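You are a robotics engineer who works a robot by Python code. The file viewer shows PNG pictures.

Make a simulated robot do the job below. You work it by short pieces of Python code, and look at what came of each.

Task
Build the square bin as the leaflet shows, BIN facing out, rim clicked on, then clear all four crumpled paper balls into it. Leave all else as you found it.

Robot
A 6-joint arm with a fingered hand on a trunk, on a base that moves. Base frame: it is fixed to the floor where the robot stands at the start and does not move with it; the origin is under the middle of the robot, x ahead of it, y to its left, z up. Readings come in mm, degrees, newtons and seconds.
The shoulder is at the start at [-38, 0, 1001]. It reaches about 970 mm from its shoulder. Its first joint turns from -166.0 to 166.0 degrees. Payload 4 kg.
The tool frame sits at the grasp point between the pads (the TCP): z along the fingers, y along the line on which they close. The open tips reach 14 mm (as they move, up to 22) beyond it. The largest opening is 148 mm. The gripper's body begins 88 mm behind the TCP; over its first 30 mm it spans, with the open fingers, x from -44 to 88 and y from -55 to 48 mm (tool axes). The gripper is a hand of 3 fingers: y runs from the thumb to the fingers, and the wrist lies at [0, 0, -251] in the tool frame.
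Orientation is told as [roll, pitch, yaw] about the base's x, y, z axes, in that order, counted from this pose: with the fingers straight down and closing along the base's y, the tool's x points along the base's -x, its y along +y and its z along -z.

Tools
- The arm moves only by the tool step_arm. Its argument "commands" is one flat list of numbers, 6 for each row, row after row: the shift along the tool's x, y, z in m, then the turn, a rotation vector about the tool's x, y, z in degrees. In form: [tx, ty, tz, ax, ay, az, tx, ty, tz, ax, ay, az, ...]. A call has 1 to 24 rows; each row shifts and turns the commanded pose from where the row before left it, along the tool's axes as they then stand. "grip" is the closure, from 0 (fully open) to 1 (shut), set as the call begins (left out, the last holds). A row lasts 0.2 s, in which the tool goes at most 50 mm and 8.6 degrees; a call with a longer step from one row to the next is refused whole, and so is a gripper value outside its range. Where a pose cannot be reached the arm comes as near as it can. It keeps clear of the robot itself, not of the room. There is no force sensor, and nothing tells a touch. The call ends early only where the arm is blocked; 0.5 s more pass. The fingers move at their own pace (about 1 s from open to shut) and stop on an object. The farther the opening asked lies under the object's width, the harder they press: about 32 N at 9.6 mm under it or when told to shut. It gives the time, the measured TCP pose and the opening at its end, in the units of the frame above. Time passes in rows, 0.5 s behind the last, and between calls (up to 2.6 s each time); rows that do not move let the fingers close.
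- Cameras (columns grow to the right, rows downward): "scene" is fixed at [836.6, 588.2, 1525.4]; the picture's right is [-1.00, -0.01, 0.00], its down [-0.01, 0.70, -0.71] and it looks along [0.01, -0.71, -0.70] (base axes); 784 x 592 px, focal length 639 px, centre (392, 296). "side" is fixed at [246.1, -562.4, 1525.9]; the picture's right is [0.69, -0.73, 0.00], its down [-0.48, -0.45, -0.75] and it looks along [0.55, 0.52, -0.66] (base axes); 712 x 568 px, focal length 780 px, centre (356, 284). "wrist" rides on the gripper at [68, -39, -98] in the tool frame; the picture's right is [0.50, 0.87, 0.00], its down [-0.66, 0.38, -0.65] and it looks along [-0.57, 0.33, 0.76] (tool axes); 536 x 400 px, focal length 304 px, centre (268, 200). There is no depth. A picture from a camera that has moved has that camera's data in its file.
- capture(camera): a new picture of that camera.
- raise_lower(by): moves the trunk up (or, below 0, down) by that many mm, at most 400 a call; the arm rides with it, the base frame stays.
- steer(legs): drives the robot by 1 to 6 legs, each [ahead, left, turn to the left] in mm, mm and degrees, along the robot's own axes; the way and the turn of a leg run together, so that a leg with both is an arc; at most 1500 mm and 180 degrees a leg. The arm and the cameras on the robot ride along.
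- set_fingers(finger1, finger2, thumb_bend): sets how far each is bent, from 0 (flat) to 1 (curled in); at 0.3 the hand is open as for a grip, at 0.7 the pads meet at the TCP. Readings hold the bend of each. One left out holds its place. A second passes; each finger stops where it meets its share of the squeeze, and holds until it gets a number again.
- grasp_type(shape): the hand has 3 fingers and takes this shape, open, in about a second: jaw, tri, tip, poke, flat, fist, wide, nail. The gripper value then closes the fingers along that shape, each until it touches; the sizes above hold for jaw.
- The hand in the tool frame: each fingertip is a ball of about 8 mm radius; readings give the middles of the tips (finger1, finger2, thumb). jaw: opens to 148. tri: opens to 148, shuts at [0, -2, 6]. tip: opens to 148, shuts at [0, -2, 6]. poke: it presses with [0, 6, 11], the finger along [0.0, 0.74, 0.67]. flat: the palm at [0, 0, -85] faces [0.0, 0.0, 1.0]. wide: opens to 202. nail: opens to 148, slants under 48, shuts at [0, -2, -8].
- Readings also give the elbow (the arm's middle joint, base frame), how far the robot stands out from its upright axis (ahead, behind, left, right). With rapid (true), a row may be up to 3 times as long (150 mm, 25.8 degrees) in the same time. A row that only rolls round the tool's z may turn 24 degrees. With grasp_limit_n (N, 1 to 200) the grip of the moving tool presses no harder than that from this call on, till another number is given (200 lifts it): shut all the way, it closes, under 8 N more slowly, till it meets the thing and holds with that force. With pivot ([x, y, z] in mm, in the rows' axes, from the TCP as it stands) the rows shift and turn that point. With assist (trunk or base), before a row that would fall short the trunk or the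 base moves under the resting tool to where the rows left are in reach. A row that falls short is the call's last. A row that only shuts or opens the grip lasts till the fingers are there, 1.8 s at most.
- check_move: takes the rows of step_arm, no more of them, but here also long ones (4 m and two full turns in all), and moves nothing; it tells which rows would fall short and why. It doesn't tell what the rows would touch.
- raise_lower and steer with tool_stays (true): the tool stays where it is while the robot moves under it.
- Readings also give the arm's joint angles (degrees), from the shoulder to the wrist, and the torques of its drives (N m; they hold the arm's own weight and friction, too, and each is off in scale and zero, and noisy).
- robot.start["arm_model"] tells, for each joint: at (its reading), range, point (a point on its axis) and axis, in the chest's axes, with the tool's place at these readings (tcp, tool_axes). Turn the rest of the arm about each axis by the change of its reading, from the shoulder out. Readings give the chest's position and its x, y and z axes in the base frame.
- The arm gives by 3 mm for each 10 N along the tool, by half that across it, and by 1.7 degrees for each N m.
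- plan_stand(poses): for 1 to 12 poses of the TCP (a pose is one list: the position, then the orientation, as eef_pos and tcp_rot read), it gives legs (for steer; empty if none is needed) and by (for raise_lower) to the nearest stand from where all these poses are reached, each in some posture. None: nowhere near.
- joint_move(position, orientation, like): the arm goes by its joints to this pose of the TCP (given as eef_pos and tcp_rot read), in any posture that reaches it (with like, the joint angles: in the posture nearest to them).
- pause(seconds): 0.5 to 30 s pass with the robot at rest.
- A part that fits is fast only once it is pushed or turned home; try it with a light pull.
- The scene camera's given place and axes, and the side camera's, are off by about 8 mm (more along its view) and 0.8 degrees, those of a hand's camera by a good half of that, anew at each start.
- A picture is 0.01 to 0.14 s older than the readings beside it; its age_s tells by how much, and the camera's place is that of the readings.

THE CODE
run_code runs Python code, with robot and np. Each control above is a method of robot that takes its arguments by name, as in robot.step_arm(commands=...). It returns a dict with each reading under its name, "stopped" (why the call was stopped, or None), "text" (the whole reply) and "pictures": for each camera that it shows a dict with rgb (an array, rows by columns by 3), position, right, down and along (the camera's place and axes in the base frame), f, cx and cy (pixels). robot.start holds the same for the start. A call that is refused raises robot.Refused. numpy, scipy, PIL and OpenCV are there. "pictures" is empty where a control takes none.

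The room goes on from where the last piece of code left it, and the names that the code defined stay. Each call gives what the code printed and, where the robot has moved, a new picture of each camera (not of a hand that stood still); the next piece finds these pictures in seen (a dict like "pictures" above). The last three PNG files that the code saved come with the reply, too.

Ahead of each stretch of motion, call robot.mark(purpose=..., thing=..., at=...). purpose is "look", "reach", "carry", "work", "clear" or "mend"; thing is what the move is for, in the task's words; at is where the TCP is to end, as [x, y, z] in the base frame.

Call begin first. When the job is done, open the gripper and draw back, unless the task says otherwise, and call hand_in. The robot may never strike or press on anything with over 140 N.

Request:
begin()

```text
The code runs in /workdir/runs/start0.
time: 0.0
eef_pos: [384.8, -155.2, 954.4]
tcp_rot: [0.0, 0.0, 0.0]
width: 147.9
shape: jaw
bend: [0.3, 0.3, 0.3]
fingertips: [[69.9, 41.2, 5.8], [-71.6, 40.9, 7.0], [0.2, -82.1, 5.9]]
joint angles: [22.5, 5.0, 0.0, 105.8, 5.0, 58.8, -114.7]
joint torques: [-0.13, -10.68, -0.21, -4.53, -0.02, -0.05, -0.17]
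elbow: [97.8, -30.3, 1350.7]
trunk travel left (down, up): [-150.0, 167.0]
robot x, y, heading: [-1.2, -2.6, 0.2]
stands out: [469.0, 316.0, 363.0, 260.0]
chest position: [-68.3, -0.7, 1007.3]
chest axes: [[0.9806, 0.0, -0.196], [0.0, 1.0, 0.0], [0.196, 0.0, 0.9806]]
at 0 s; pictures: scene, wrist, side
```

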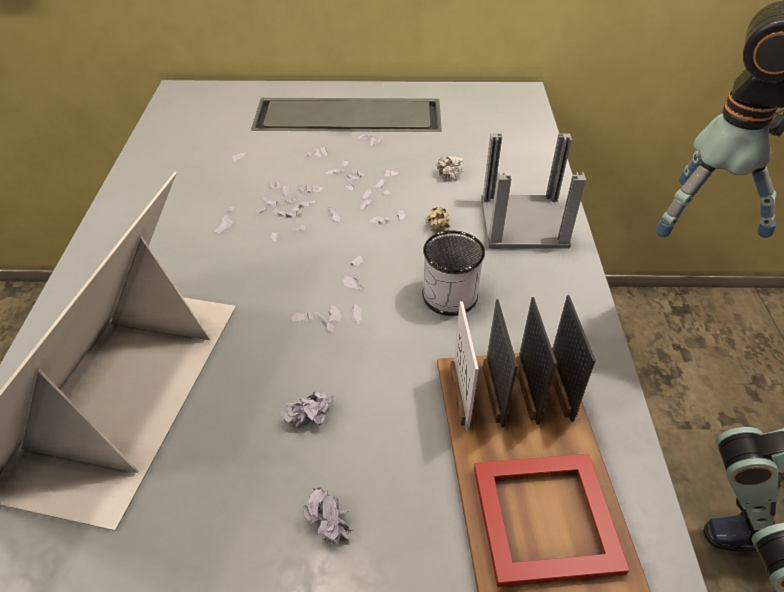

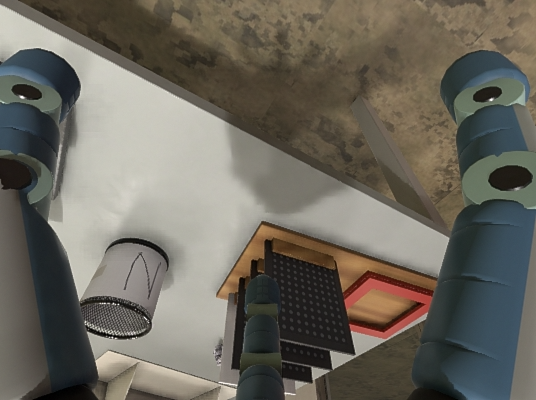

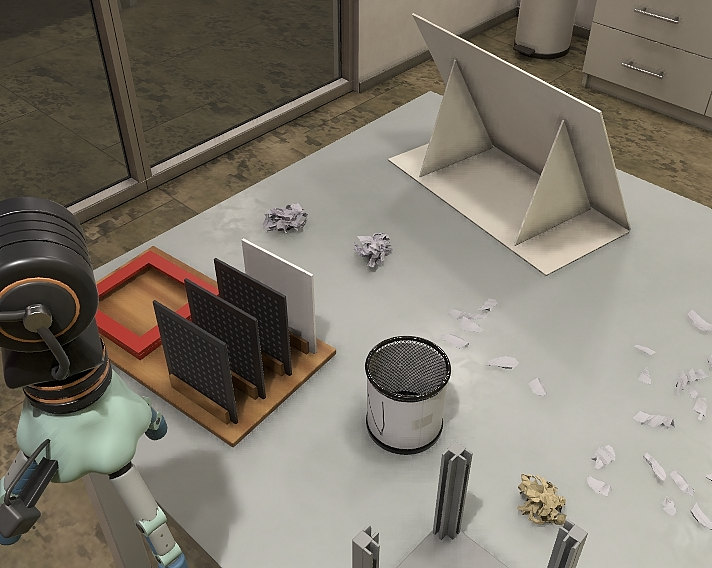

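```python
import numpy as np, cv2
from PIL import Image
S=robot.start
print(S.keys())
print(S['text'])
print(S['arm_model'])
for k,p in S['pictures'].items():
    print(k,{a:b for a,b in p.items() if a!='rgb'})
def crop(p,x0,y0,x1,y1,s,name):
    im=Image.fromarray(np.asarray(p['rgb']).astype(np.uint8)).crop((x0,y0,x1,y1))
    im=im.resize((int((x1-x0)*s),int((y1-y0)*s)),Image.LANCZOS); im.save(name)
P0=S['pictures']
crop(P0['scene'],400,110,620,330,5,'a.png')
crop(P0['scene'],420,280,680,592,4,'b.png')
crop(P0['side'],60,210,360,460,4,'c.png')
```

```text
dict_keys(['stopped', 'text', 'time', 'eef_pos', 'tcp_rot', 'width', 'shape', 'bend', 'fingertips', 'joint angles', 'joint torques', 'elbow', 'trunk travel left (down, up)', 'robot x, y, heading', 'stands out', 'chest position', 'chest axes', 'pictures', 'arm_model'])
time: 0.0
eef_pos: [384.8, -155.2, 954.4]
tcp_rot: [0.0, 0.0, 0.0]
width: 147.9
shape: jaw
bend: [0.3, 0.3, 0.3]
fingertips: [[69.9, 41.2, 5.8], [-71.6, 40.9, 7.0], [0.2, -82.1, 5.9]]
joint angles: [22.5, 5.0, 0.0, 105.8, 5.0, 58.8, -114.7]
joint torques: [-0.13, -10.68, -0.21, -4.53, -0.02, -0.05, -0.17]
elbow: [97.8, -30.3, 1350.7]
trunk travel left (down, up): [-150.0, 167.0]
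robot x, y, heading: [-1.2, -2.6, 0.2]
stands out: [469.0, 316.0, 363.0, 260.0]
chest position: [-68.3, -0.7, 1007.3]
chest axes: [[0.9806, 0.0, -0.196], [0.0, 1.0, 0.0], [0.196, 0.0, 0.9806]]
{'at': [22.49, 4.98, 0.0, 105.83, 5.03, 58.82, -114.7], 'range': [[-164.0, 164.0], [-84.0, 118.0], [0.0, 0.0], [2.0, 147.0], [-164.0, 164.0], [-115.0, 115.0], [-172.0, 172.0]], 'point': [[30.0, 0.0, -167.5], [30.0, 0.0, 0.0], [39.0, -3.7, 111.9], [95.0, -26.9, 369.7], [203.0, -71.6, 365.9], [406.0, -155.6, 282.4], [419.7, -155.6, 213.8]], 'axis': [[0.0, 0.0, -1.0], [0.3825, 0.924, 0.0], [0.0, 0.0, 0.0], [0.3825, 0.924, 0.0], [0.8637, -0.3575, -0.3554], [0.4098, 0.9085, 0.0819], [0.196, 0.0, -0.9806]], 'slides': [False, False, False, False, False, False, False], 'tcp': [455.1, -155.6, 36.6], 'tool_axes': [[-0.9806, 0.0, -0.196], [0.0, 1.0, 0.0], [0.196, 0.0, -0.9806]]}
scene {'position': array([ 836.6,  588.2, 1525.4]), 'right': array([-1.    , -0.0084,  0.    ]), 'down': array([-0.0059,  0.7022, -0.7119]), 'along': array([ 0.006 , -0.7119, -0.7022]), 'f': 639.3, 'cx': 392.0, 'cy': 296.0, 'age_s': 0.086}
wrist {'position': array([ 318.8, -193.5, 1052.7]), 'right': array([-0.4996,  0.8663, -0.0014]), 'down': array([0.6553, 0.3789, 0.6535]), 'along': array([ 0.5667,  0.3255, -0.7569]), 'f': 303.7, 'cx': 268.0, 'cy': 200.0, 'age_s': 0.09}
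side {'position': array([ 246.1, -562.4, 1525.9]), 'right': array([ 0.6856, -0.7279,  0.    ]), 'down': array([-0.4795, -0.4516, -0.7524]), 'along': array([ 0.5477,  0.5159, -0.6587]), 'f': 780.3, 'cx': 356.0, 'cy': 284.0, 'age_s': 0.087}
at 0 s; pictures: a.png, b.png, c.png
```

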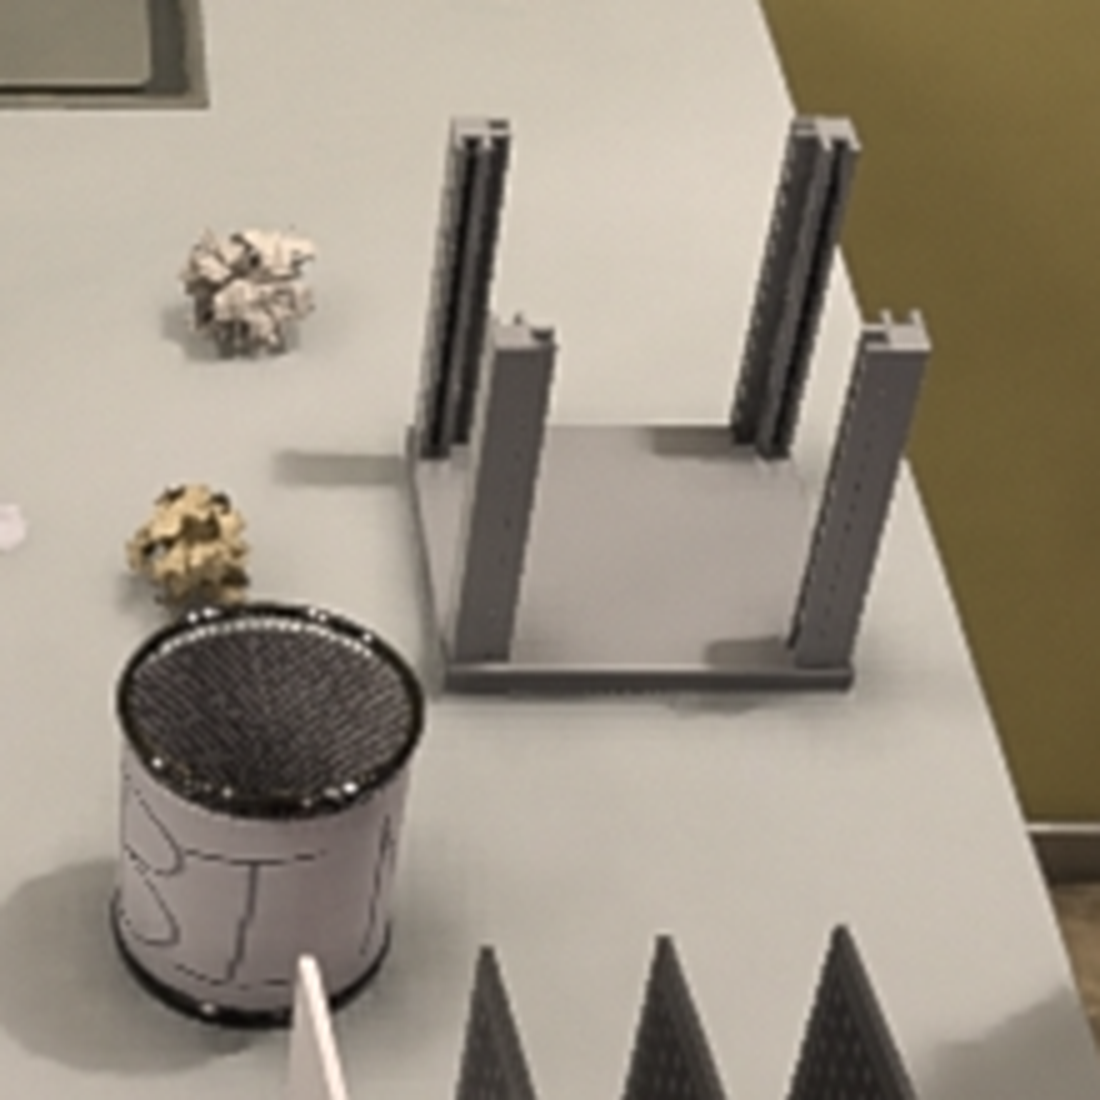

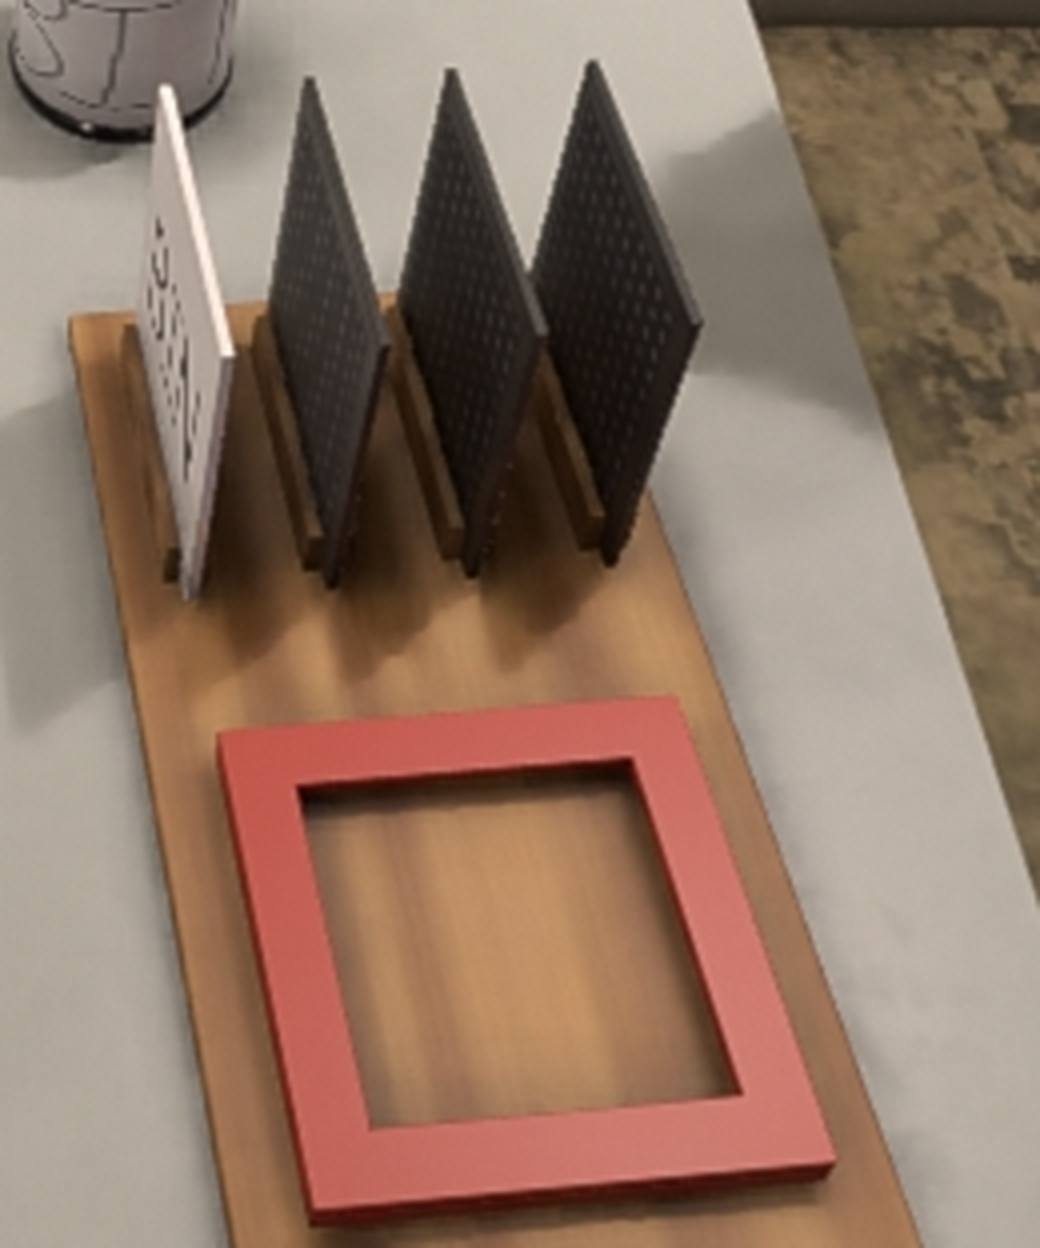

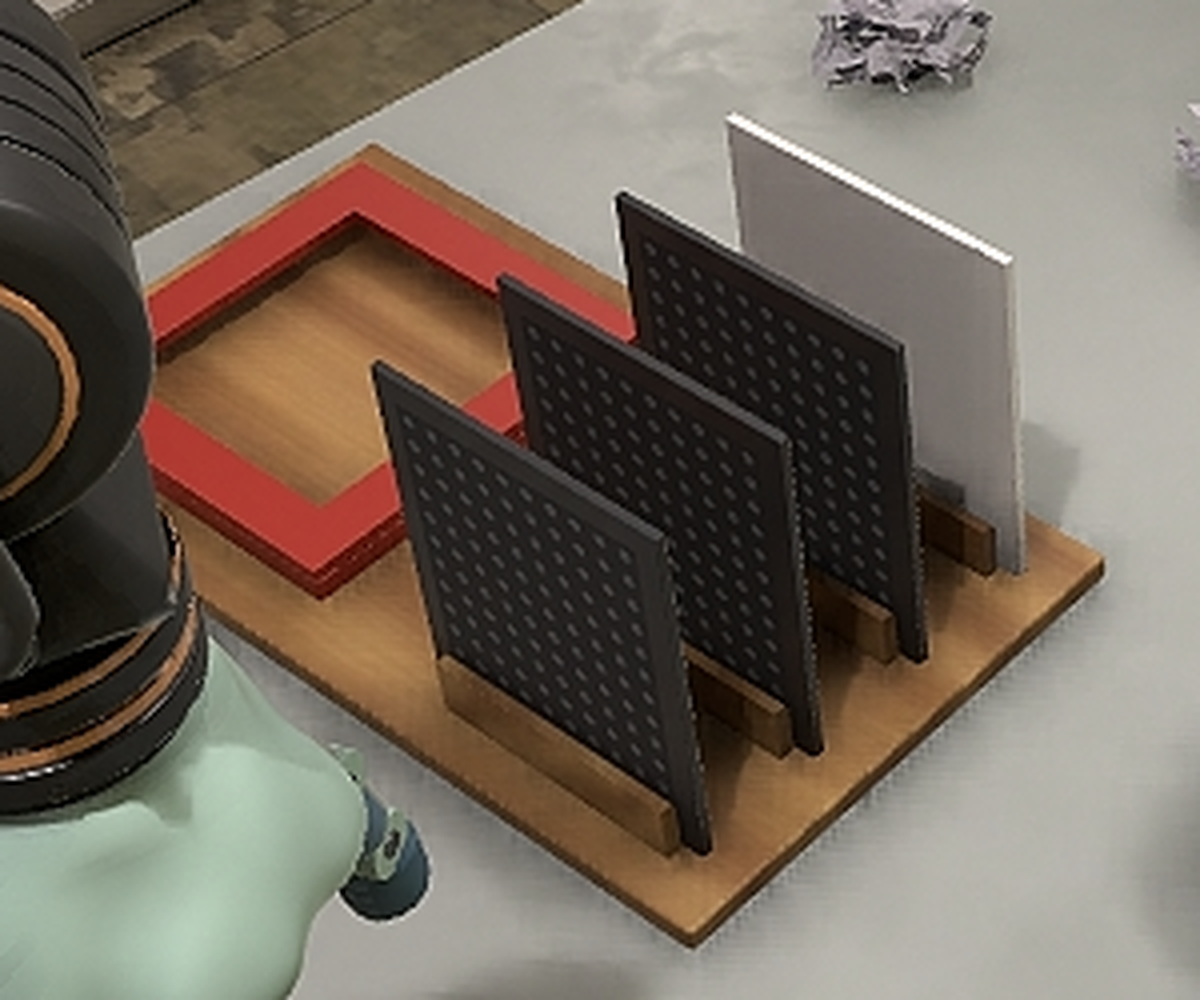

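```python
def ray(p,u,v):
    d=p['along']+p['right']*(u-p['cx'])/p['f']+p['down']*(v-p['cy'])/p['f']
    return np.array(p['position'],float),d/np.linalg.norm(d)
def tri(obs):
    A=np.zeros((3,3));b=np.zeros(3);R=[]
    for p,u,v in obs:
        o,d=ray(p,u,v);M=np.eye(3)-np.outer(d,d);A+=M;b+=M@o;R.append((o,d))
    x=np.linalg.solve(A,b)
    return x.round(1),[round(float(np.linalg.norm(np.cross(x-o,d))),1) for o,d in R]
def onz(p,u,v,z):
    o,d=ray(p,u,v);return (o+d*(z-o[2])/d[2]).round(1)
def proj(p,X):
    q=np.array(X,float)-p['position'];z=q@p['along']
    return np.array([p['cx']+p['f']*(q@p['right'])/z,p['cy']+p['f']*(q@p['down'])/z])
sc,sd=P0['scene'],P0['side']
def B(x,y):return 420+x/4,280+y/4
def C(x,y):return 60+x/4,210+y/4
pairs={'board far corner':(B(70,316),C(1102,560)),
'white top -y':(B(165,88),C(1012,260)),'white top +y':(B(228,354),C(732,118)),
'p3 top -y':(B(309,79),C(902,346)),'p3 top +y':(B(384,346),C(622,194)),
'p2 top -y':(B(451,70),C(786,440)),'p2 top +y':(B(541,334),C(503,275)),
'p1 top -y':(B(593,62),C(663,539)),'p1 top +y':(B(697,322),C(379,364)),
'rim far +y':(B(310,1210),C(362,162)),'rim near -y':(B(678,697),C(322,572)),
'stand base -y':((235,305),(547,274)),'stand base +y':((116,528),(389,159)),'stand top -y':((175,173),(601,111)),
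'ballA':((307,409),(373,249)),'ballB':((327,515),(286,218)),'ballC':((438,218),(541,498))}
for k,(a,b) in pairs.items(): print(k,tri([(sc,*a),(sd,*b)]))
crop(sc,0,150,260,550,3,'a.png')
crop(sd,370,0,660,290,4,'b.png')
crop(sd,330,420,620,568,4,'c.png')
```

```text
board far corner (array([767.1, -40.8, 765.6]), [5.8, 5.8])
white top -y (array([743.4, -26.9, 904.8]), [4.4, 4.4])
white top +y (array([731.2,  89.2, 904.8]), [5.0, 5.0])
p3 top -y (array([693.5, -31.6, 904.9]), [4.6, 4.6])
p3 top +y (array([682.3,  84.9, 904.2]), [5.0, 5.0])
p2 top -y (array([643.6, -37. , 904.5]), [4.9, 4.9])
p2 top +y (array([632.5,  79.9, 904.6]), [5.2, 5.2])
p1 top -y (array([593.8, -42. , 904.1]), [4.7, 4.7])
p1 top +y (array([582.6,  74.1, 904.4]), [5.1, 5.1])
rim far +y (array([713.2, 300.3, 780.4]), [6.2, 6.2])
rim near -y (array([574.6, 131.5, 780.4]), [4.2, 4.2])
stand base -y (array([1102.1, -158.1,  761.6]), [4.5, 4.5])
stand base +y (array([1179.3,  229.9,  761.6]), [3.6, 3.6])
stand top -y (array([1144.1, -163.3, 1020.1]), [2.2, 2.2])
ballA (array([955.5,  61.8, 775.7]), [6.8, 6.8])
ballB (array([915.9, 218.2, 775.5]), [5.0, 5.0])
ballC (array([ 752.8, -374.6,  778.6]), [6.1, 6.1])
at 0 s; pictures: a.png, b.png, c.png
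```

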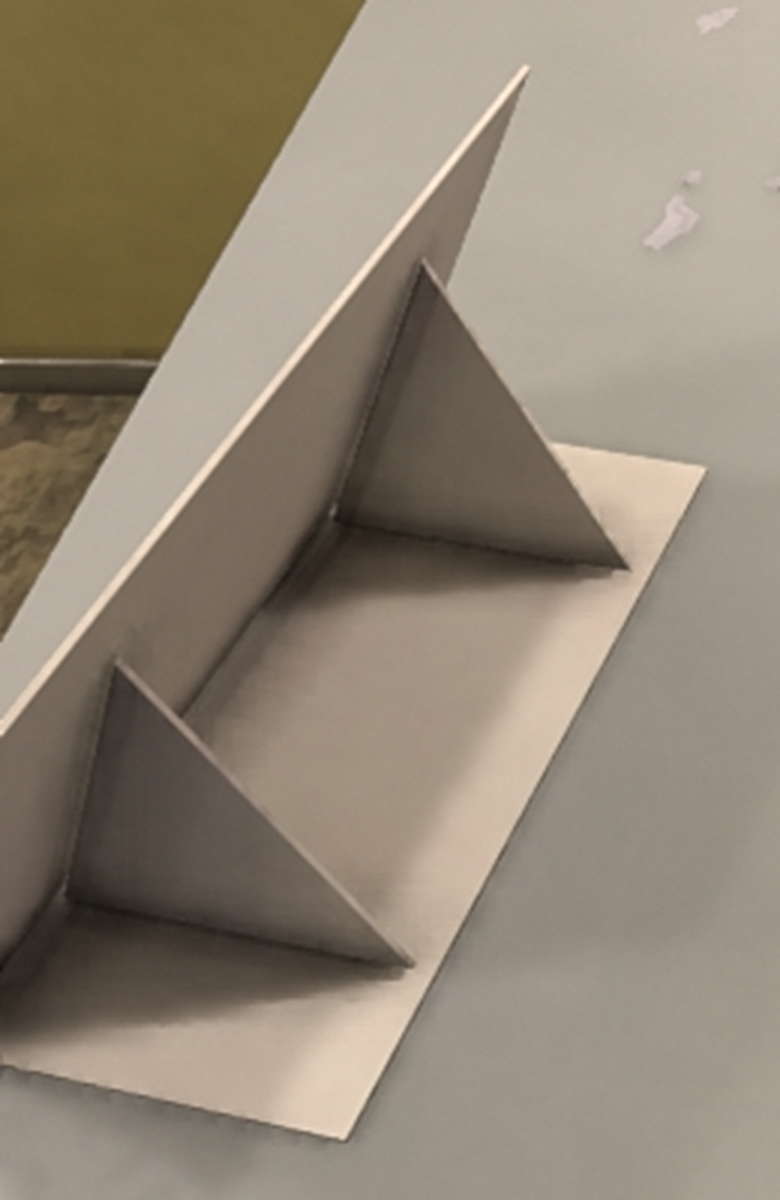

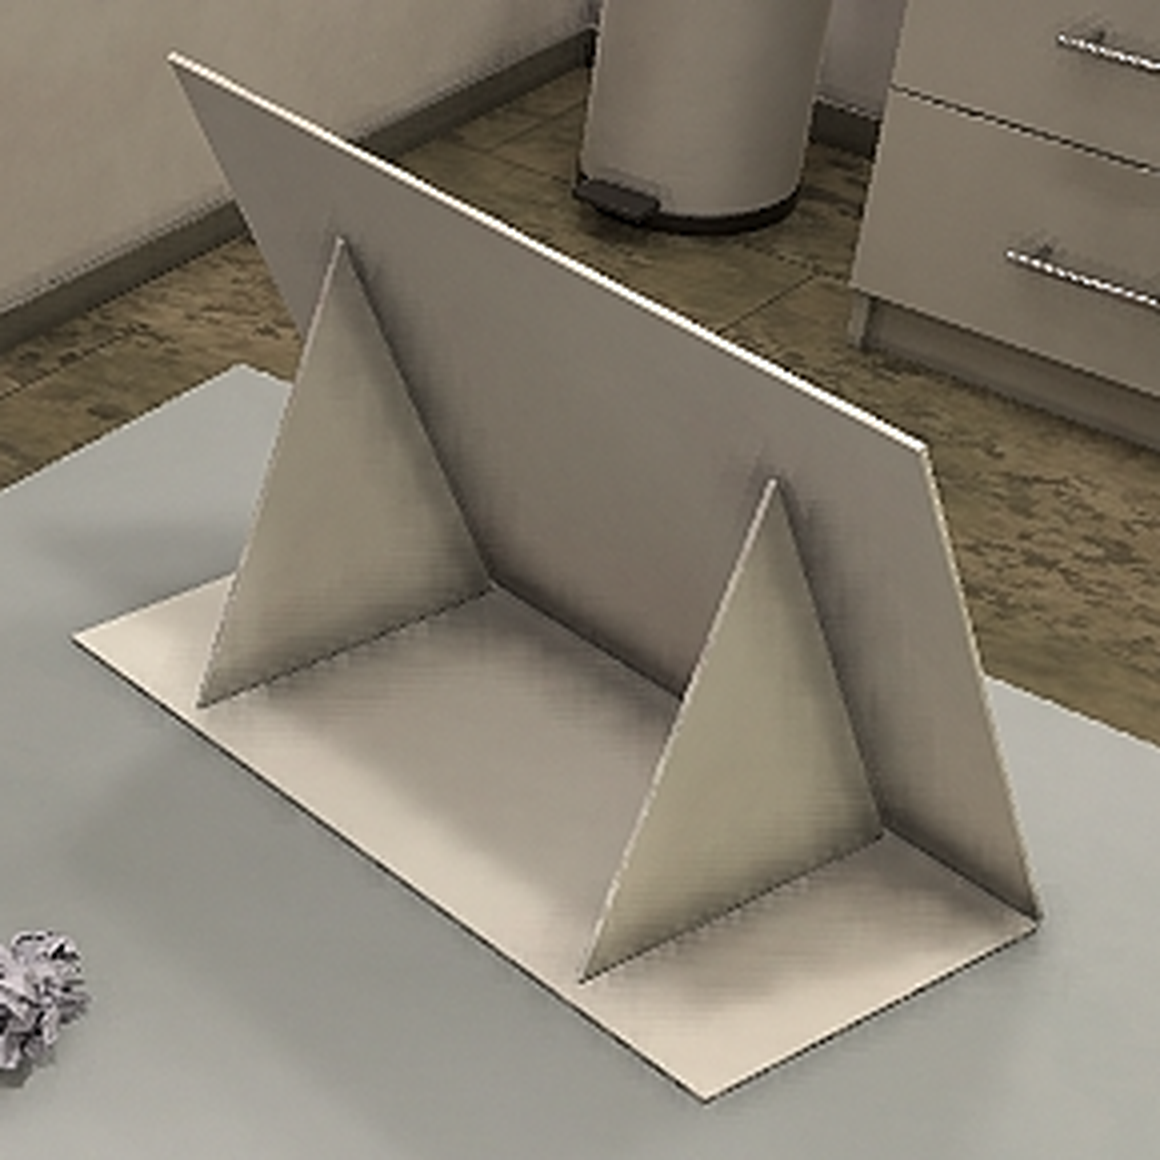

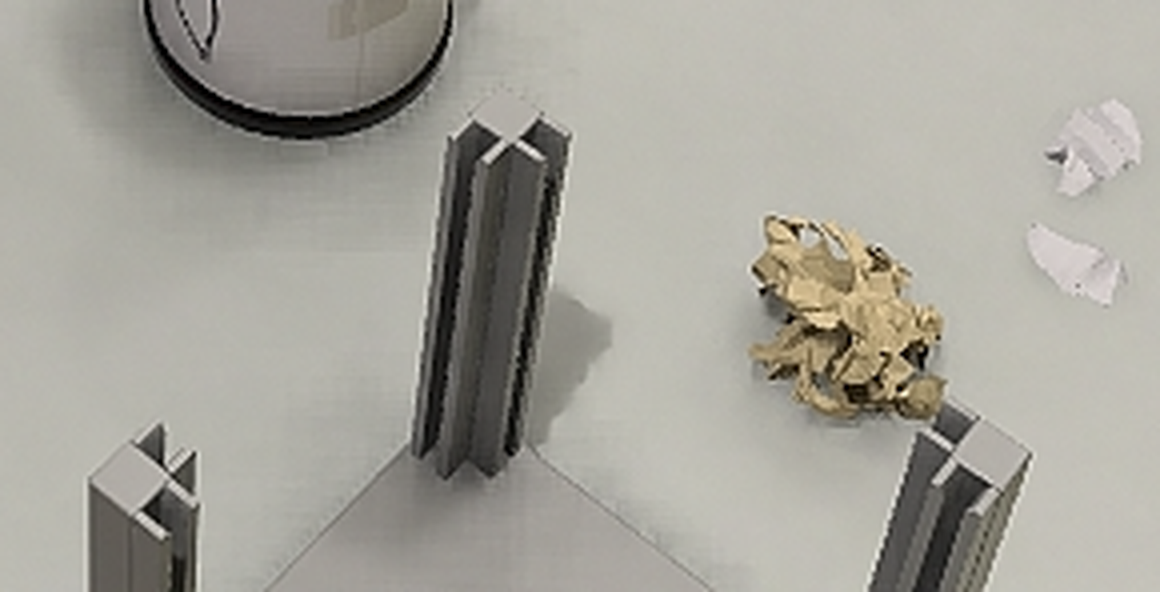

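```python
zt=758
for n,(p,u,v) in {'sc far L':(sc,162,80),'sc far R':(sc,542,82),'sc near R':(sc,708,592),'sc L':(sc,0,360),'sd far corner':(sd,431,91),'sd +y edge':(sd,95,270),'sd +x edge':(sd,712,214),'sd near edge':(sd,220,568),'sd near edge2':(sd,95,440),
 'stand bottom far -y':(sd,630,230)}.items(): print(n,onz(p,u,v,zt))
for n,(p,u,v) in {'glass base a':(sd,80,222),'glass base b':(sd,355,92),'wall base':(sd,515,15),'pedal bin':(sd,545,58),'cab corner':(sd,583,86),'cab 2':(sd,712,135),'sc wall':(sc,700,286),'sc wall2':(sc,20,280)}.items(): print(n,onz(p,u,v,0))
print(onz(sd,413,14,1020))
crop(sd,0,0,400,300,3,'a.png')
crop(sc,600,0,784,592,2,'b.png')
crop(P0['wrist'],0,0,536,400,2,'c.png')
```

```text
sc far L [1447.9 -984.5  758. ]
sc far R [ 461.7 -981.6  758. ]
sc near R [471.4 297.5 758. ]
sc L [1450.3  -43.3  758. ]
sd far corner [1435.8  343.7  758. ]
sd +y edge [635.3 351.  758. ]
sd +x edge [1419.6 -271.   758. ]
sd near edge [ 455.  -168.5  758. ]
sd near edge2 [457.3  72.6 758. ]
stand bottom far -y [1286.2 -193.3  758. ]
glass base a [1120.7 1499.4    0. ]
glass base b [2388.2 1461.     0. ]
wall base [3504.5 1437.1    0. ]
pedal bin [3197.8 1066.     0. ]
cab corner [3080.2  803.5    0. ]
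cab 2 [3066.8  237.7    0. ]
sc wall [ -213.4 -1016.4     0. ]
sc wall2 [ 2147.3 -1026.8     0. ]
[1216.   223.7 1020. ]
at 0 s; pictures: a.png, b.png, c.png
```

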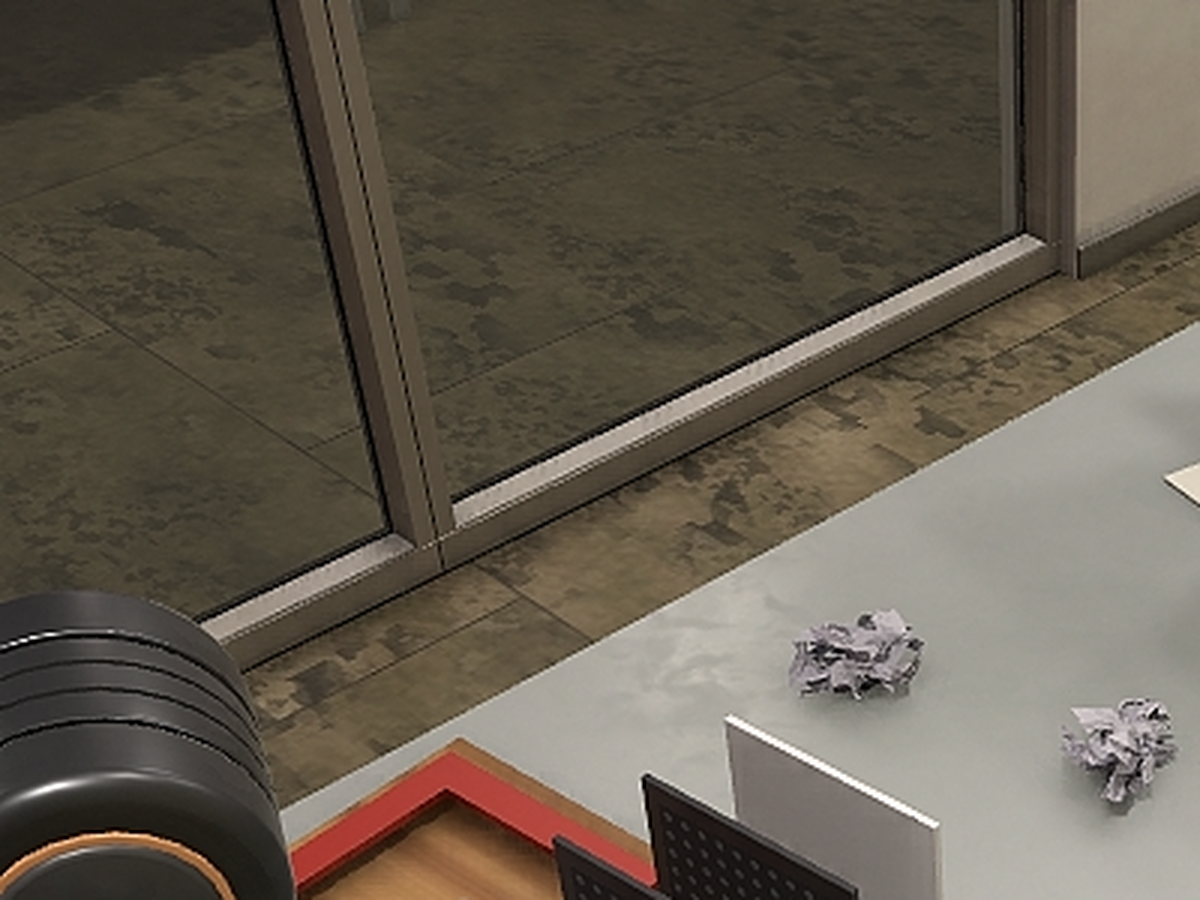

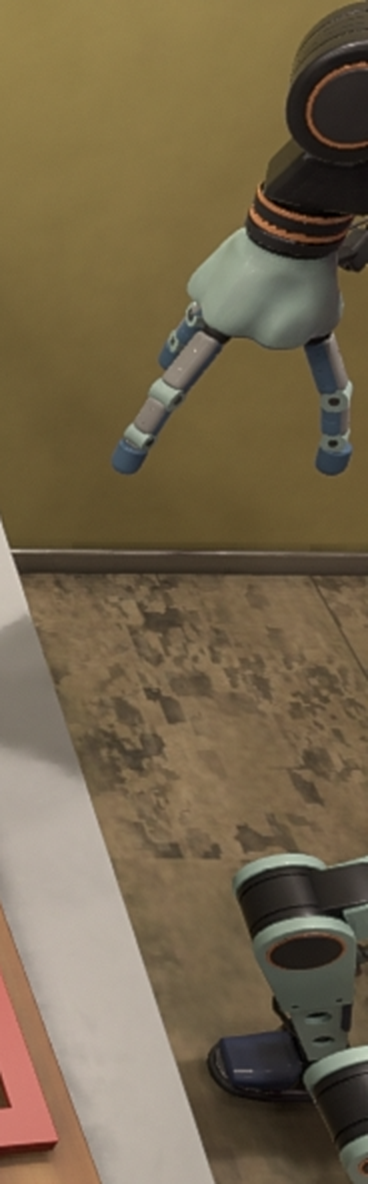

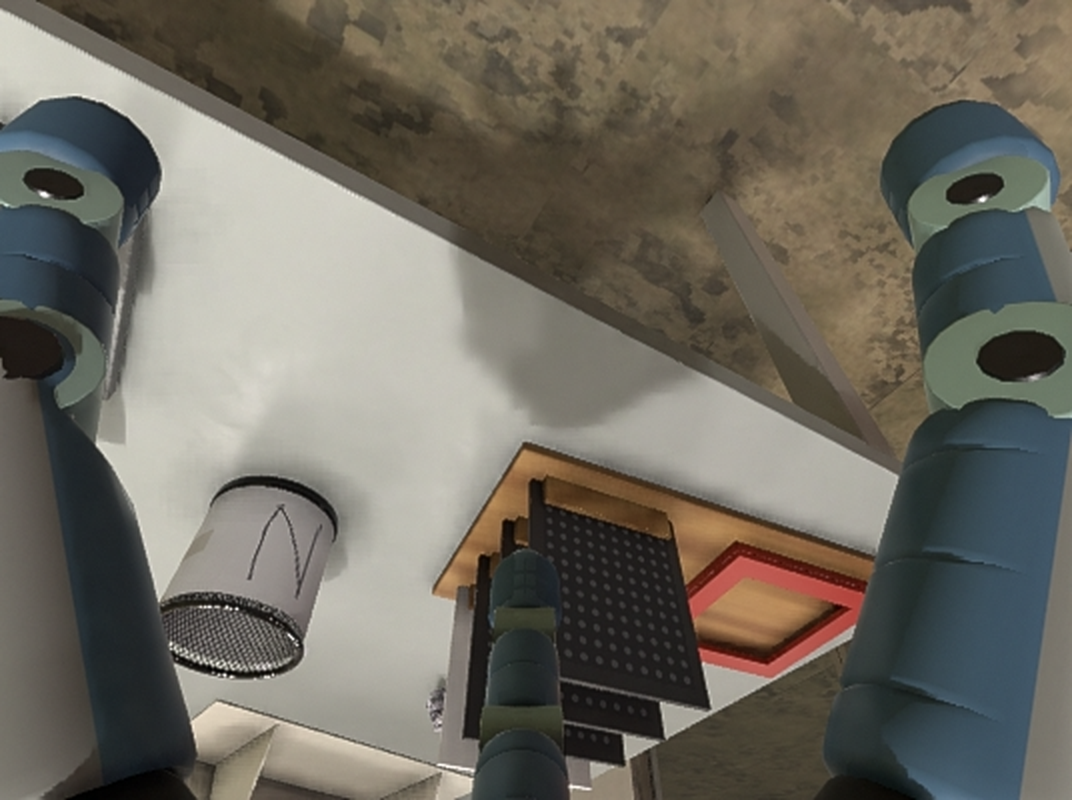

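```python
from scipy.spatial.transform import Rotation as Rot
def ortho(p,z,x0,x1,y0,y1,res):
    xs=np.arange(x1,x0,-res);ys=np.arange(y1,y0,-res)
    X,Y=np.meshgrid(xs,ys,indexing='ij')
    q=np.stack([X,Y,np.full_like(X,z)],-1).astype(float)-p['position']
    d=q@p['along'];u=p['cx']+p['f']*(q@p['right'])/d;v=p['cy']+p['f']*(q@p['down'])/d
    u[d<=0]=-10
    return cv2.remap(np.asarray(p['rgb']).astype(np.uint8),(u-0.5).astype(np.float32),(v-0.5).astype(np.float32),cv2.INTER_CUBIC)
ims=[ortho(P0[k],0,-600,2400,-1100,1700,6) for k in ['wrist','side','scene']]
Image.fromarray(np.hstack(ims)).save('a.png')
R0=np.array([[-1,0,0],[0,1,0],[0,0,-1.]])
def Rof(rpy): return Rot.from_euler('xyz',rpy,degrees=True).as_matrix()@R0
def rpyof(R): return Rot.from_matrix(R@R0.T).as_euler('xyz',degrees=True)
print(onz(sc,706,532,30),onz(sc,722,450,450))
for n,(u,v) in {'post1':(496,135),'post2':(565,135),'post3':(504,176),'post4':(579,176)}.items(): print(n,onz(sc,u,v,900))
print('ballD',onz(sc,449,168,777),'cup',onz(sc,453,252,860))
for poses in ([[955,62,775,0,0,0]],[[740,30,890,0,0,90],[590,-370,1050,0,0,90],[590,-370,890,0,0,0]],[[1420,60,1130,0,25,170]]):
    print(robot.plan_stand(poses=poses)['text'])
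```

```text
[  81.4 -119.7   30. ] [206.9 -85.2 450. ]
post1 [ 651.  -476.4  900. ]
post2 [ 521.9 -477.4  900. ]
post3 [ 651.7 -341.5  900. ]
post4 [ 522.7 -342.5  900. ]
ballD [ 727.  -552.8  777. ] cup [ 745.9 -187.   860. ]
legs: [[450.0, 0.0, 0.0]]
by: -100.0
legs: [[225.0, -75.0, 0.0]]
by: 0.0
legs: [[1125.0, 525.0, 0.0], [0.0, 0.0, -15.0]]
by: 100.0
at 0 s; pictures: scene, wrist, side, a.png
```

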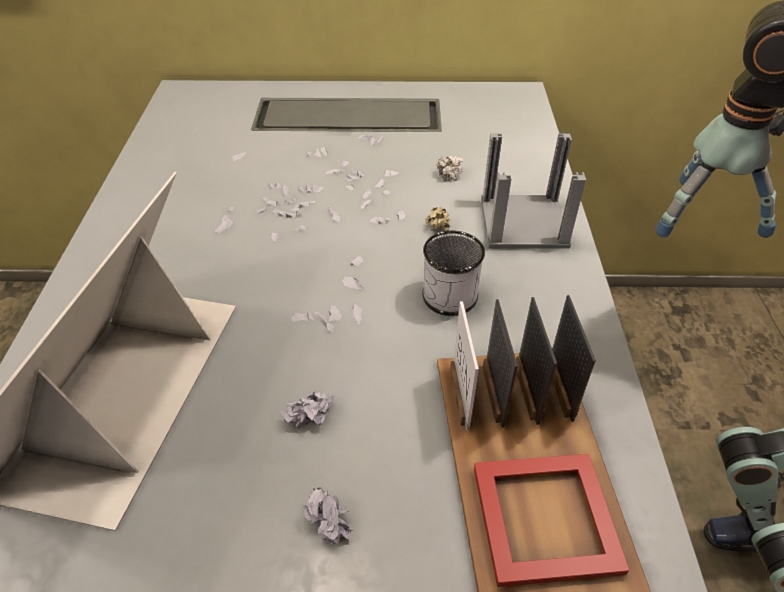

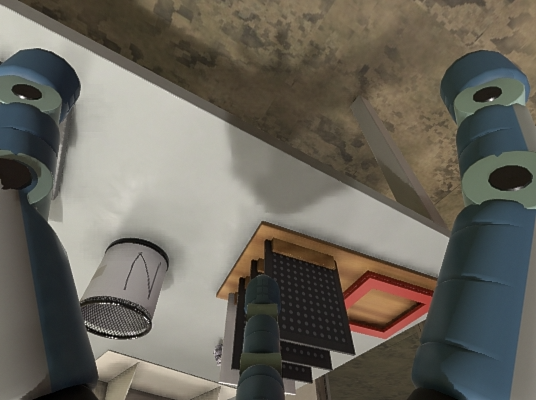

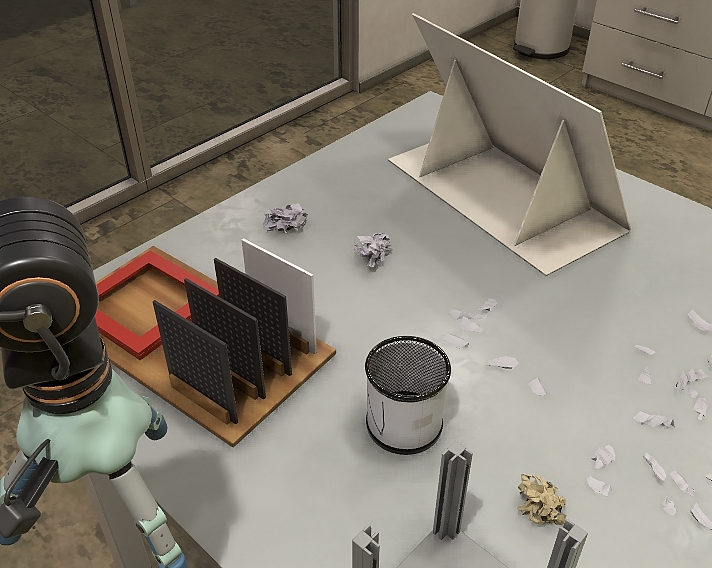

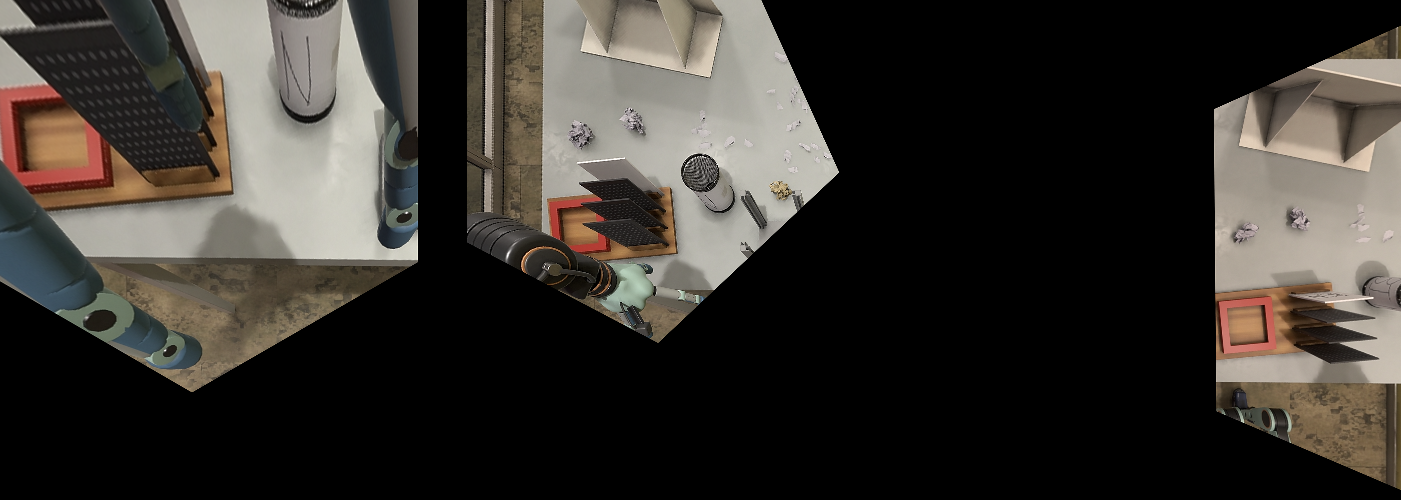

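```python
from scipy.optimize import least_squares
AM=S['arm_model']
def fk_chest(q,upto=None):
    R=np.eye(3);t=np.zeros(3);pts=[]
    for i in range(7):
        ax=np.array(AM['axis'][i],float);p=np.array(AM['point'][i],float)
        pts.append(R@p+t)
        if np.linalg.norm(ax)<.5: continue
        Ri=Rot.from_rotvec(ax/np.linalg.norm(ax)*np.radians(q[i]-AM['at'][i])).as_matrix()
        t=R@(p-Ri@p)+t;R=R@Ri
    return R@np.array(AM['tcp'])+t,R@np.array(AM['tool_axes']).T,pts
def fk(q,cp,ca):
    p,R,pts=fk_chest(q);Ca=np.array(ca).T
    return Ca@p+cp,Ca@R,[Ca@x+cp for x in pts]
print(fk(S['joint angles'],np.array(S['chest position']),S['chest axes']))
idx=[0,1,3,4,5,6]
lo=np.array([AM['range'][i][0] for i in idx]);hi=np.array([AM['range'][i][1] for i in idx])
def ik(P,R,q0,cp,ca):
    def f(x):
        q=np.zeros(7);q[idx]=x;p,r,_=fk(q,cp,ca)
        return np.r_[p-P,Rot.from_matrix(r@R.T).as_rotvec()*300]
    s=least_squares(f,np.clip(np.array(q0,float)[idx],lo+.1,hi-.1),bounds=(lo,hi))
    q=np.zeros(7);q[idx]=s.x
    return q.round(1),round(float(np.linalg.norm(s.fun)),1)
def chest_at(x,y,h,dz=0):
    Rz=Rot.from_euler('z',h,degrees=True).as_matrix()
    return Rz@(np.array(S['chest position'])+[0,0,dz])+[x,y,0],(Rz@np.array(S['chest axes']).T).T
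CAMP=np.array([68,-39,-98.])
Rt=Rof(S['tcp_rot']);w=P0['wrist']
CAMR=Rt.T@np.stack([w['right'],w['down'],w['along']],1);print(CAMR, Rt.T@(w['position']-np.array(S['eef_pos'])))
def camof(P,R): 
    M=R@CAMR
    return dict(position=np.array(P)+R@CAMP,right=M[:,0],down=M[:,1],along=M[:,2],f=303.7,cx=268,cy=200)
LF=np.array([[1216,224,1020],[1142,-163,1020],[1286,-193,760],[1360,194,760.]])
def viewpose(cpos,tgt,vt=150):
    a=np.array(tgt,float)-cpos;a/=np.linalg.norm(a)
    r=np.cross([0,0,1.],a);r/=np.linalg.norm(r);d=np.cross(a,r)
    M=np.stack([r,d,a],1)@Rot.from_rotvec([-np.arctan((200-vt)/303.7),0,0]).as_matrix()
    R=M@CAMR.T
    return np.array(cpos)-R@CAMP,R
for cpos in ([1540,40,1130],[1540,120,1130],[1500,120,1180]):
    P,R=viewpose(np.array(cpos,float),LF.mean(0))
    print(P.round(),rpyof(R).round(),[proj(camof(P,R),x).round() for x in LF])
    for st in ((1300,720,0),(1450,720,0),(1450,720,-45),(1500,720,-90),(1600,720,0)):
        print('  ',st,ik(P,R,[70,30,0,70,0,60,30],*chest_at(*st)))
```

```text
(array([ 385.3284216 , -156.58437096,  954.00310622]), array([[-9.99992311e-01, -1.12990246e-04,  2.91199123e-04],
       [-1.13180235e-04,  9.99999781e-01, -6.52497115e-04],
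       [-2.91125333e-04, -6.52530042e-04, -9.99992105e-01]]), [array([-7.171200e+01, -7.000000e-01,  8.371695e+02]), array([-3.88820e+01, -7.00000e-01,  1.00142e+03]), array([  -8.09011333,   -4.41651683, 1109.374856  ]), array([  97.42568932,  -27.66072286, 1351.1612712 ]), array([ 202.58263515,  -72.37982483, 1326.28840543]), array([ 385.2847705 , -156.42081468, 1204.65813078]), array([ 385.29376131, -156.46646133, 1134.70378532])])
[[ 0.4996 -0.6553 -0.5667]
 [ 0.8663  0.3789  0.3255]
 [ 0.0014 -0.6535  0.7569]] [ 66.  -38.3 -98.3]
[1434.   31. 1063.] [ 10. -16. 153.] [array([ 69., 257.]), array([392., 283.]), array([420.,  69.]), array([113., -17.])]
   (1300, 720, 0) (array([ 74.2,  57.6,   0. ,  12.1,  -8.4, 104.8,  38.1]), 49.0)
   (1450, 720, 0) (array([ 86.3,  59.2,   0. ,  12.1,  -8.1, 104.9,  26.5]), 21.1)
   (1450, 720, -45) (array([ 41. ,  52.3,   0. ,  12.1, -12.2, 101.8,  26.1]), 39.8)
   (1500, 720, -90) (array([ -1.6,  49.9,   0. ,  12.1, -20.1,  99.4,  21.3]), 43.8)
   (1600, 720, 0) (array([ 98.6,  61.6,   0. ,  12.1,  -7.5, 101.5,  14.8]), 16.3)
[1439.   83. 1066.] [ 11. -18. 168.] [array([ 49., 234.]), array([353., 284.]), array([399.,  99.]), array([137., -56.])]
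   (1300, 720, 0) (array([ 72. ,  54.4,   0. ,  15. , -10.2, 106.2,  25.5]), 0.0)
   (1450, 720, 0) (array([85.3, 38.5,  0. , 50.2, -8.6, 85. , 15.7]), 0.0)
   (1450, 720, -45) (array([ 40.1,  38.5,   0. ,  36.7, -12.6,  90.9,  15.1]), 0.0)
   (1500, 720, -90) (array([ -2.2,  37.8,   0. ,  33.4, -19.9,  90.8,  10.7]), 0.0)
   (1600, 720, 0) (array([99.2, 39.3,  0. , 53.8, -6.9, 78.8,  2.5]), 0.0)
[1411.   83. 1100.] [  6. -10. 172.] [array([ 39., 210.]), array([351., 297.]), array([391., 118.]), array([157., -45.])]
   (1300, 720, 0) (array([ 78.6,  53.3,   0. ,  12.1,  -0.2, 109.3,  19. ]), 7.1)
   (1450, 720, 0) (array([92.1, 43.2,  0. , 36.5,  0.9, 95.8,  5.7]), 0.0)
   (1450, 720, -45) (array([ 46.9,  48. ,   0. ,  12.1,  -2.4, 106.7,   5.4]), 5.8)
   (1500, 720, -90) (array([  4.2,  45.1,   0. ,  12.1,  -9.8, 104.3,  -0. ]), 14.4)
   (1600, 720, 0) (array([105.4,  48.6,   0. ,  31.3,   1.9,  95.9,  -7.5]), 0.0)
at 0 s; pictures: none, as the robot has not moved
```

```python
from scipy.spatial.transform import Slerp
LOG=[dict(r=S,pics=P0,tag='start')]
cur=dict(P=np.array(S['eef_pos'],float),R=Rof(S['tcp_rot']))
last=S
def show(r):
    print({k:r[k] for k in ['stopped','eef_pos','tcp_rot','width','bend','joint angles','joint torques','robot x, y, heading','stands out','trunk travel left (down, up)'] if k in r})
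def rec(r,tag,sync=False):
    global last
    last=r;LOG.append(dict(r=r,pics=r.get('pictures',{}),tag=tag,cmd=(cur['P'].copy(),cur['R'].copy())))
    if sync: cur['P']=np.array(r['eef_pos'],float);cur['R']=Rof(r['tcp_rot'])
    show(r);return r
def poses_to_rows(poses,P=None,R=None):
    P=cur['P'].copy() if P is None else P;R=cur['R'].copy() if R is None else R;rows=[]
    for p,r in poses:
        rows.append(list(R.T@(p-P)/1000)+list(Rot.from_matrix(R.T@r).as_rotvec(degrees=True)));P,R=p,r
    return rows
def interp(wps,step=45,ang=8,P=None,R=None):
    P=cur['P'].copy() if P is None else P;R=cur['R'].copy() if R is None else R;out=[]
    for w in wps:
        p,r=np.array(w[0],float),w[1];st=w[2] if len(w)>2 else step
        a=np.degrees(Rot.from_matrix(R.T@r).magnitude())
        n=max(1,int(np.ceil(max(np.linalg.norm(p-P)/st,a/ang))))
        sl=Slerp([0,1],Rot.from_matrix([R,r]))
        for i in range(1,n+1): out.append((P+(p-P)*i/n,sl(i/n).as_matrix()))
        P,R=p,r
    return out
def run(poses,tag='',**kw):
    for i in range(0,len(poses),24):
        ch=poses[i:i+24];rows=poses_to_rows(ch)
        r=robot.step_arm(commands=[float(x) for row in rows for x in row],**kw)
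        cur['P'],cur['R']=ch[-1][0].copy(),ch[-1][1].copy()
        rec(r,tag,sync=bool(r['stopped']))
        print('err',(np.array(r['eef_pos'])-ch[-1][0]).round(1),Rot.from_matrix(Rof(r['tcp_rot'])@ch[-1][1].T).as_rotvec(degrees=True).round(2))
        if r['stopped']: print(r['text']);break
    return r
def chk(poses):
    rows=poses_to_rows(poses)
    print(robot.check_move(commands=[float(x) for row in rows[:24] for x in row])['text'])
ps=interp([([380,60,1030],Rof([12,0,65]))])
print(ik(*ps[-1],S['joint angles'],np.array(S['chest position']),S['chest axes']))
robot.mark(purpose='look',thing='floor on the way to the leaflet',at=[380,60,1030])
r=run(ps,'floor')
```

```text
(array([  -5.5,    3. ,    0. ,   95.2,    5. ,   80.9, -150.8]), 0.0)
{'stopped': None, 'eef_pos': [381.1, 59.9, 1028.5], 'tcp_rot': [11.7, 0.0, 65.1], 'width': 147.9, 'bend': [0.3, 0.3, 0.3], 'joint angles': [-5.6, 2.9, 0.0, 95.6, 4.8, 80.4, -150.6], 'joint torques': [-0.4, -9.9, -0.47, -4.29, 0.1, 0.21, -0.07], 'robot x, y, heading': [-1.2, -2.6, 0.2], 'stands out': [475.0, 316.0, 363.0, 260.0], 'trunk travel left (down, up)': [-150.0, 167.0]}
err [ 1.1 -0.1 -1.5] [-0.13 -0.27  0.1 ]
at 2 s; pictures: scene, wrist, side
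```

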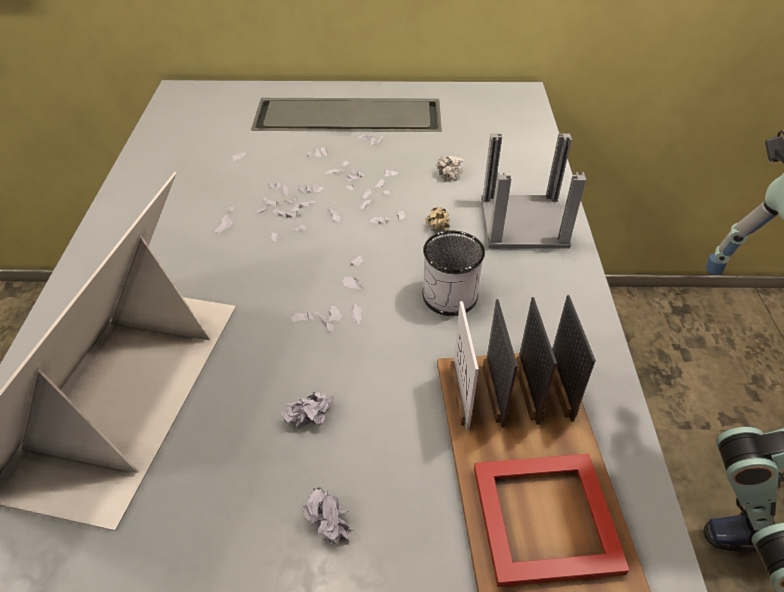

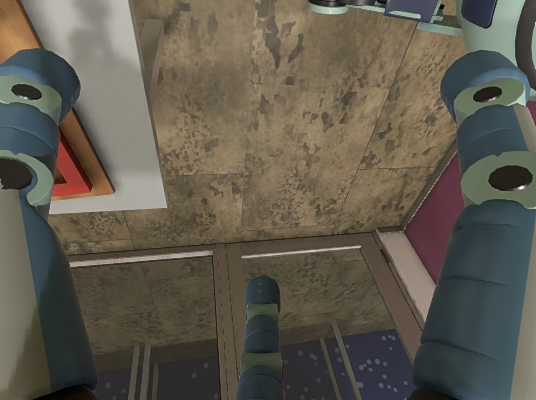

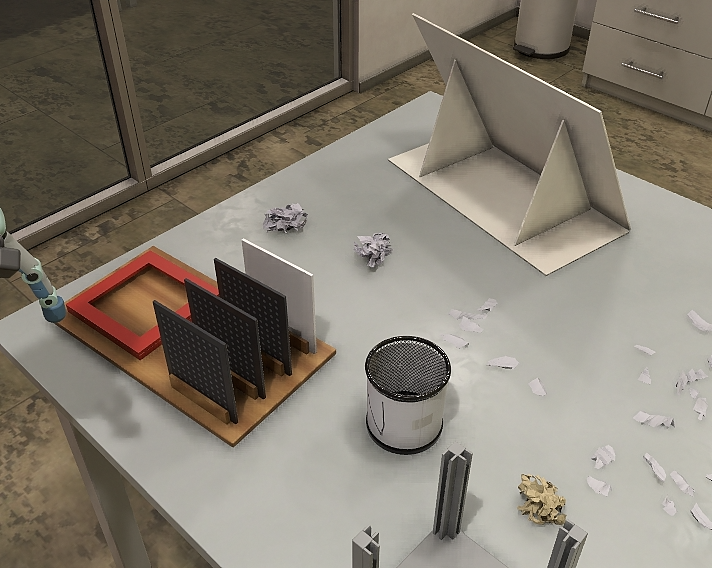

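```python
w=seen['wrist']
for n,(u,v) in {'wall base a':(402,229),'wall base b':(450,152),'glass a':(370,231),'glass b':(222,243),'glass c':(70,253),'leg':(150,20)}.items(): print(n,onz(w,u,v,0))
print(onz(w,166,207,758),onz(w,133,0,758))
Image.fromarray(ortho(w,0,-700,1800,-200,1700,3)).save('a.png')
crop(w,0,0,536,400,2,'b.png')
```

```text
wall base a [-886.7 1518.2    0. ]
wall base b [-874.6  861.     0. ]
glass a [-642.3 1509.3    0. ]
glass b [ 345.3 1501.     0. ]
glass c [1175.6 1472.5    0. ]
leg [554.3 295.    0. ]
[475.7 353.9 758. ] [465.9  61.8 758. ]
at 2 s; pictures: a.png, b.png
```

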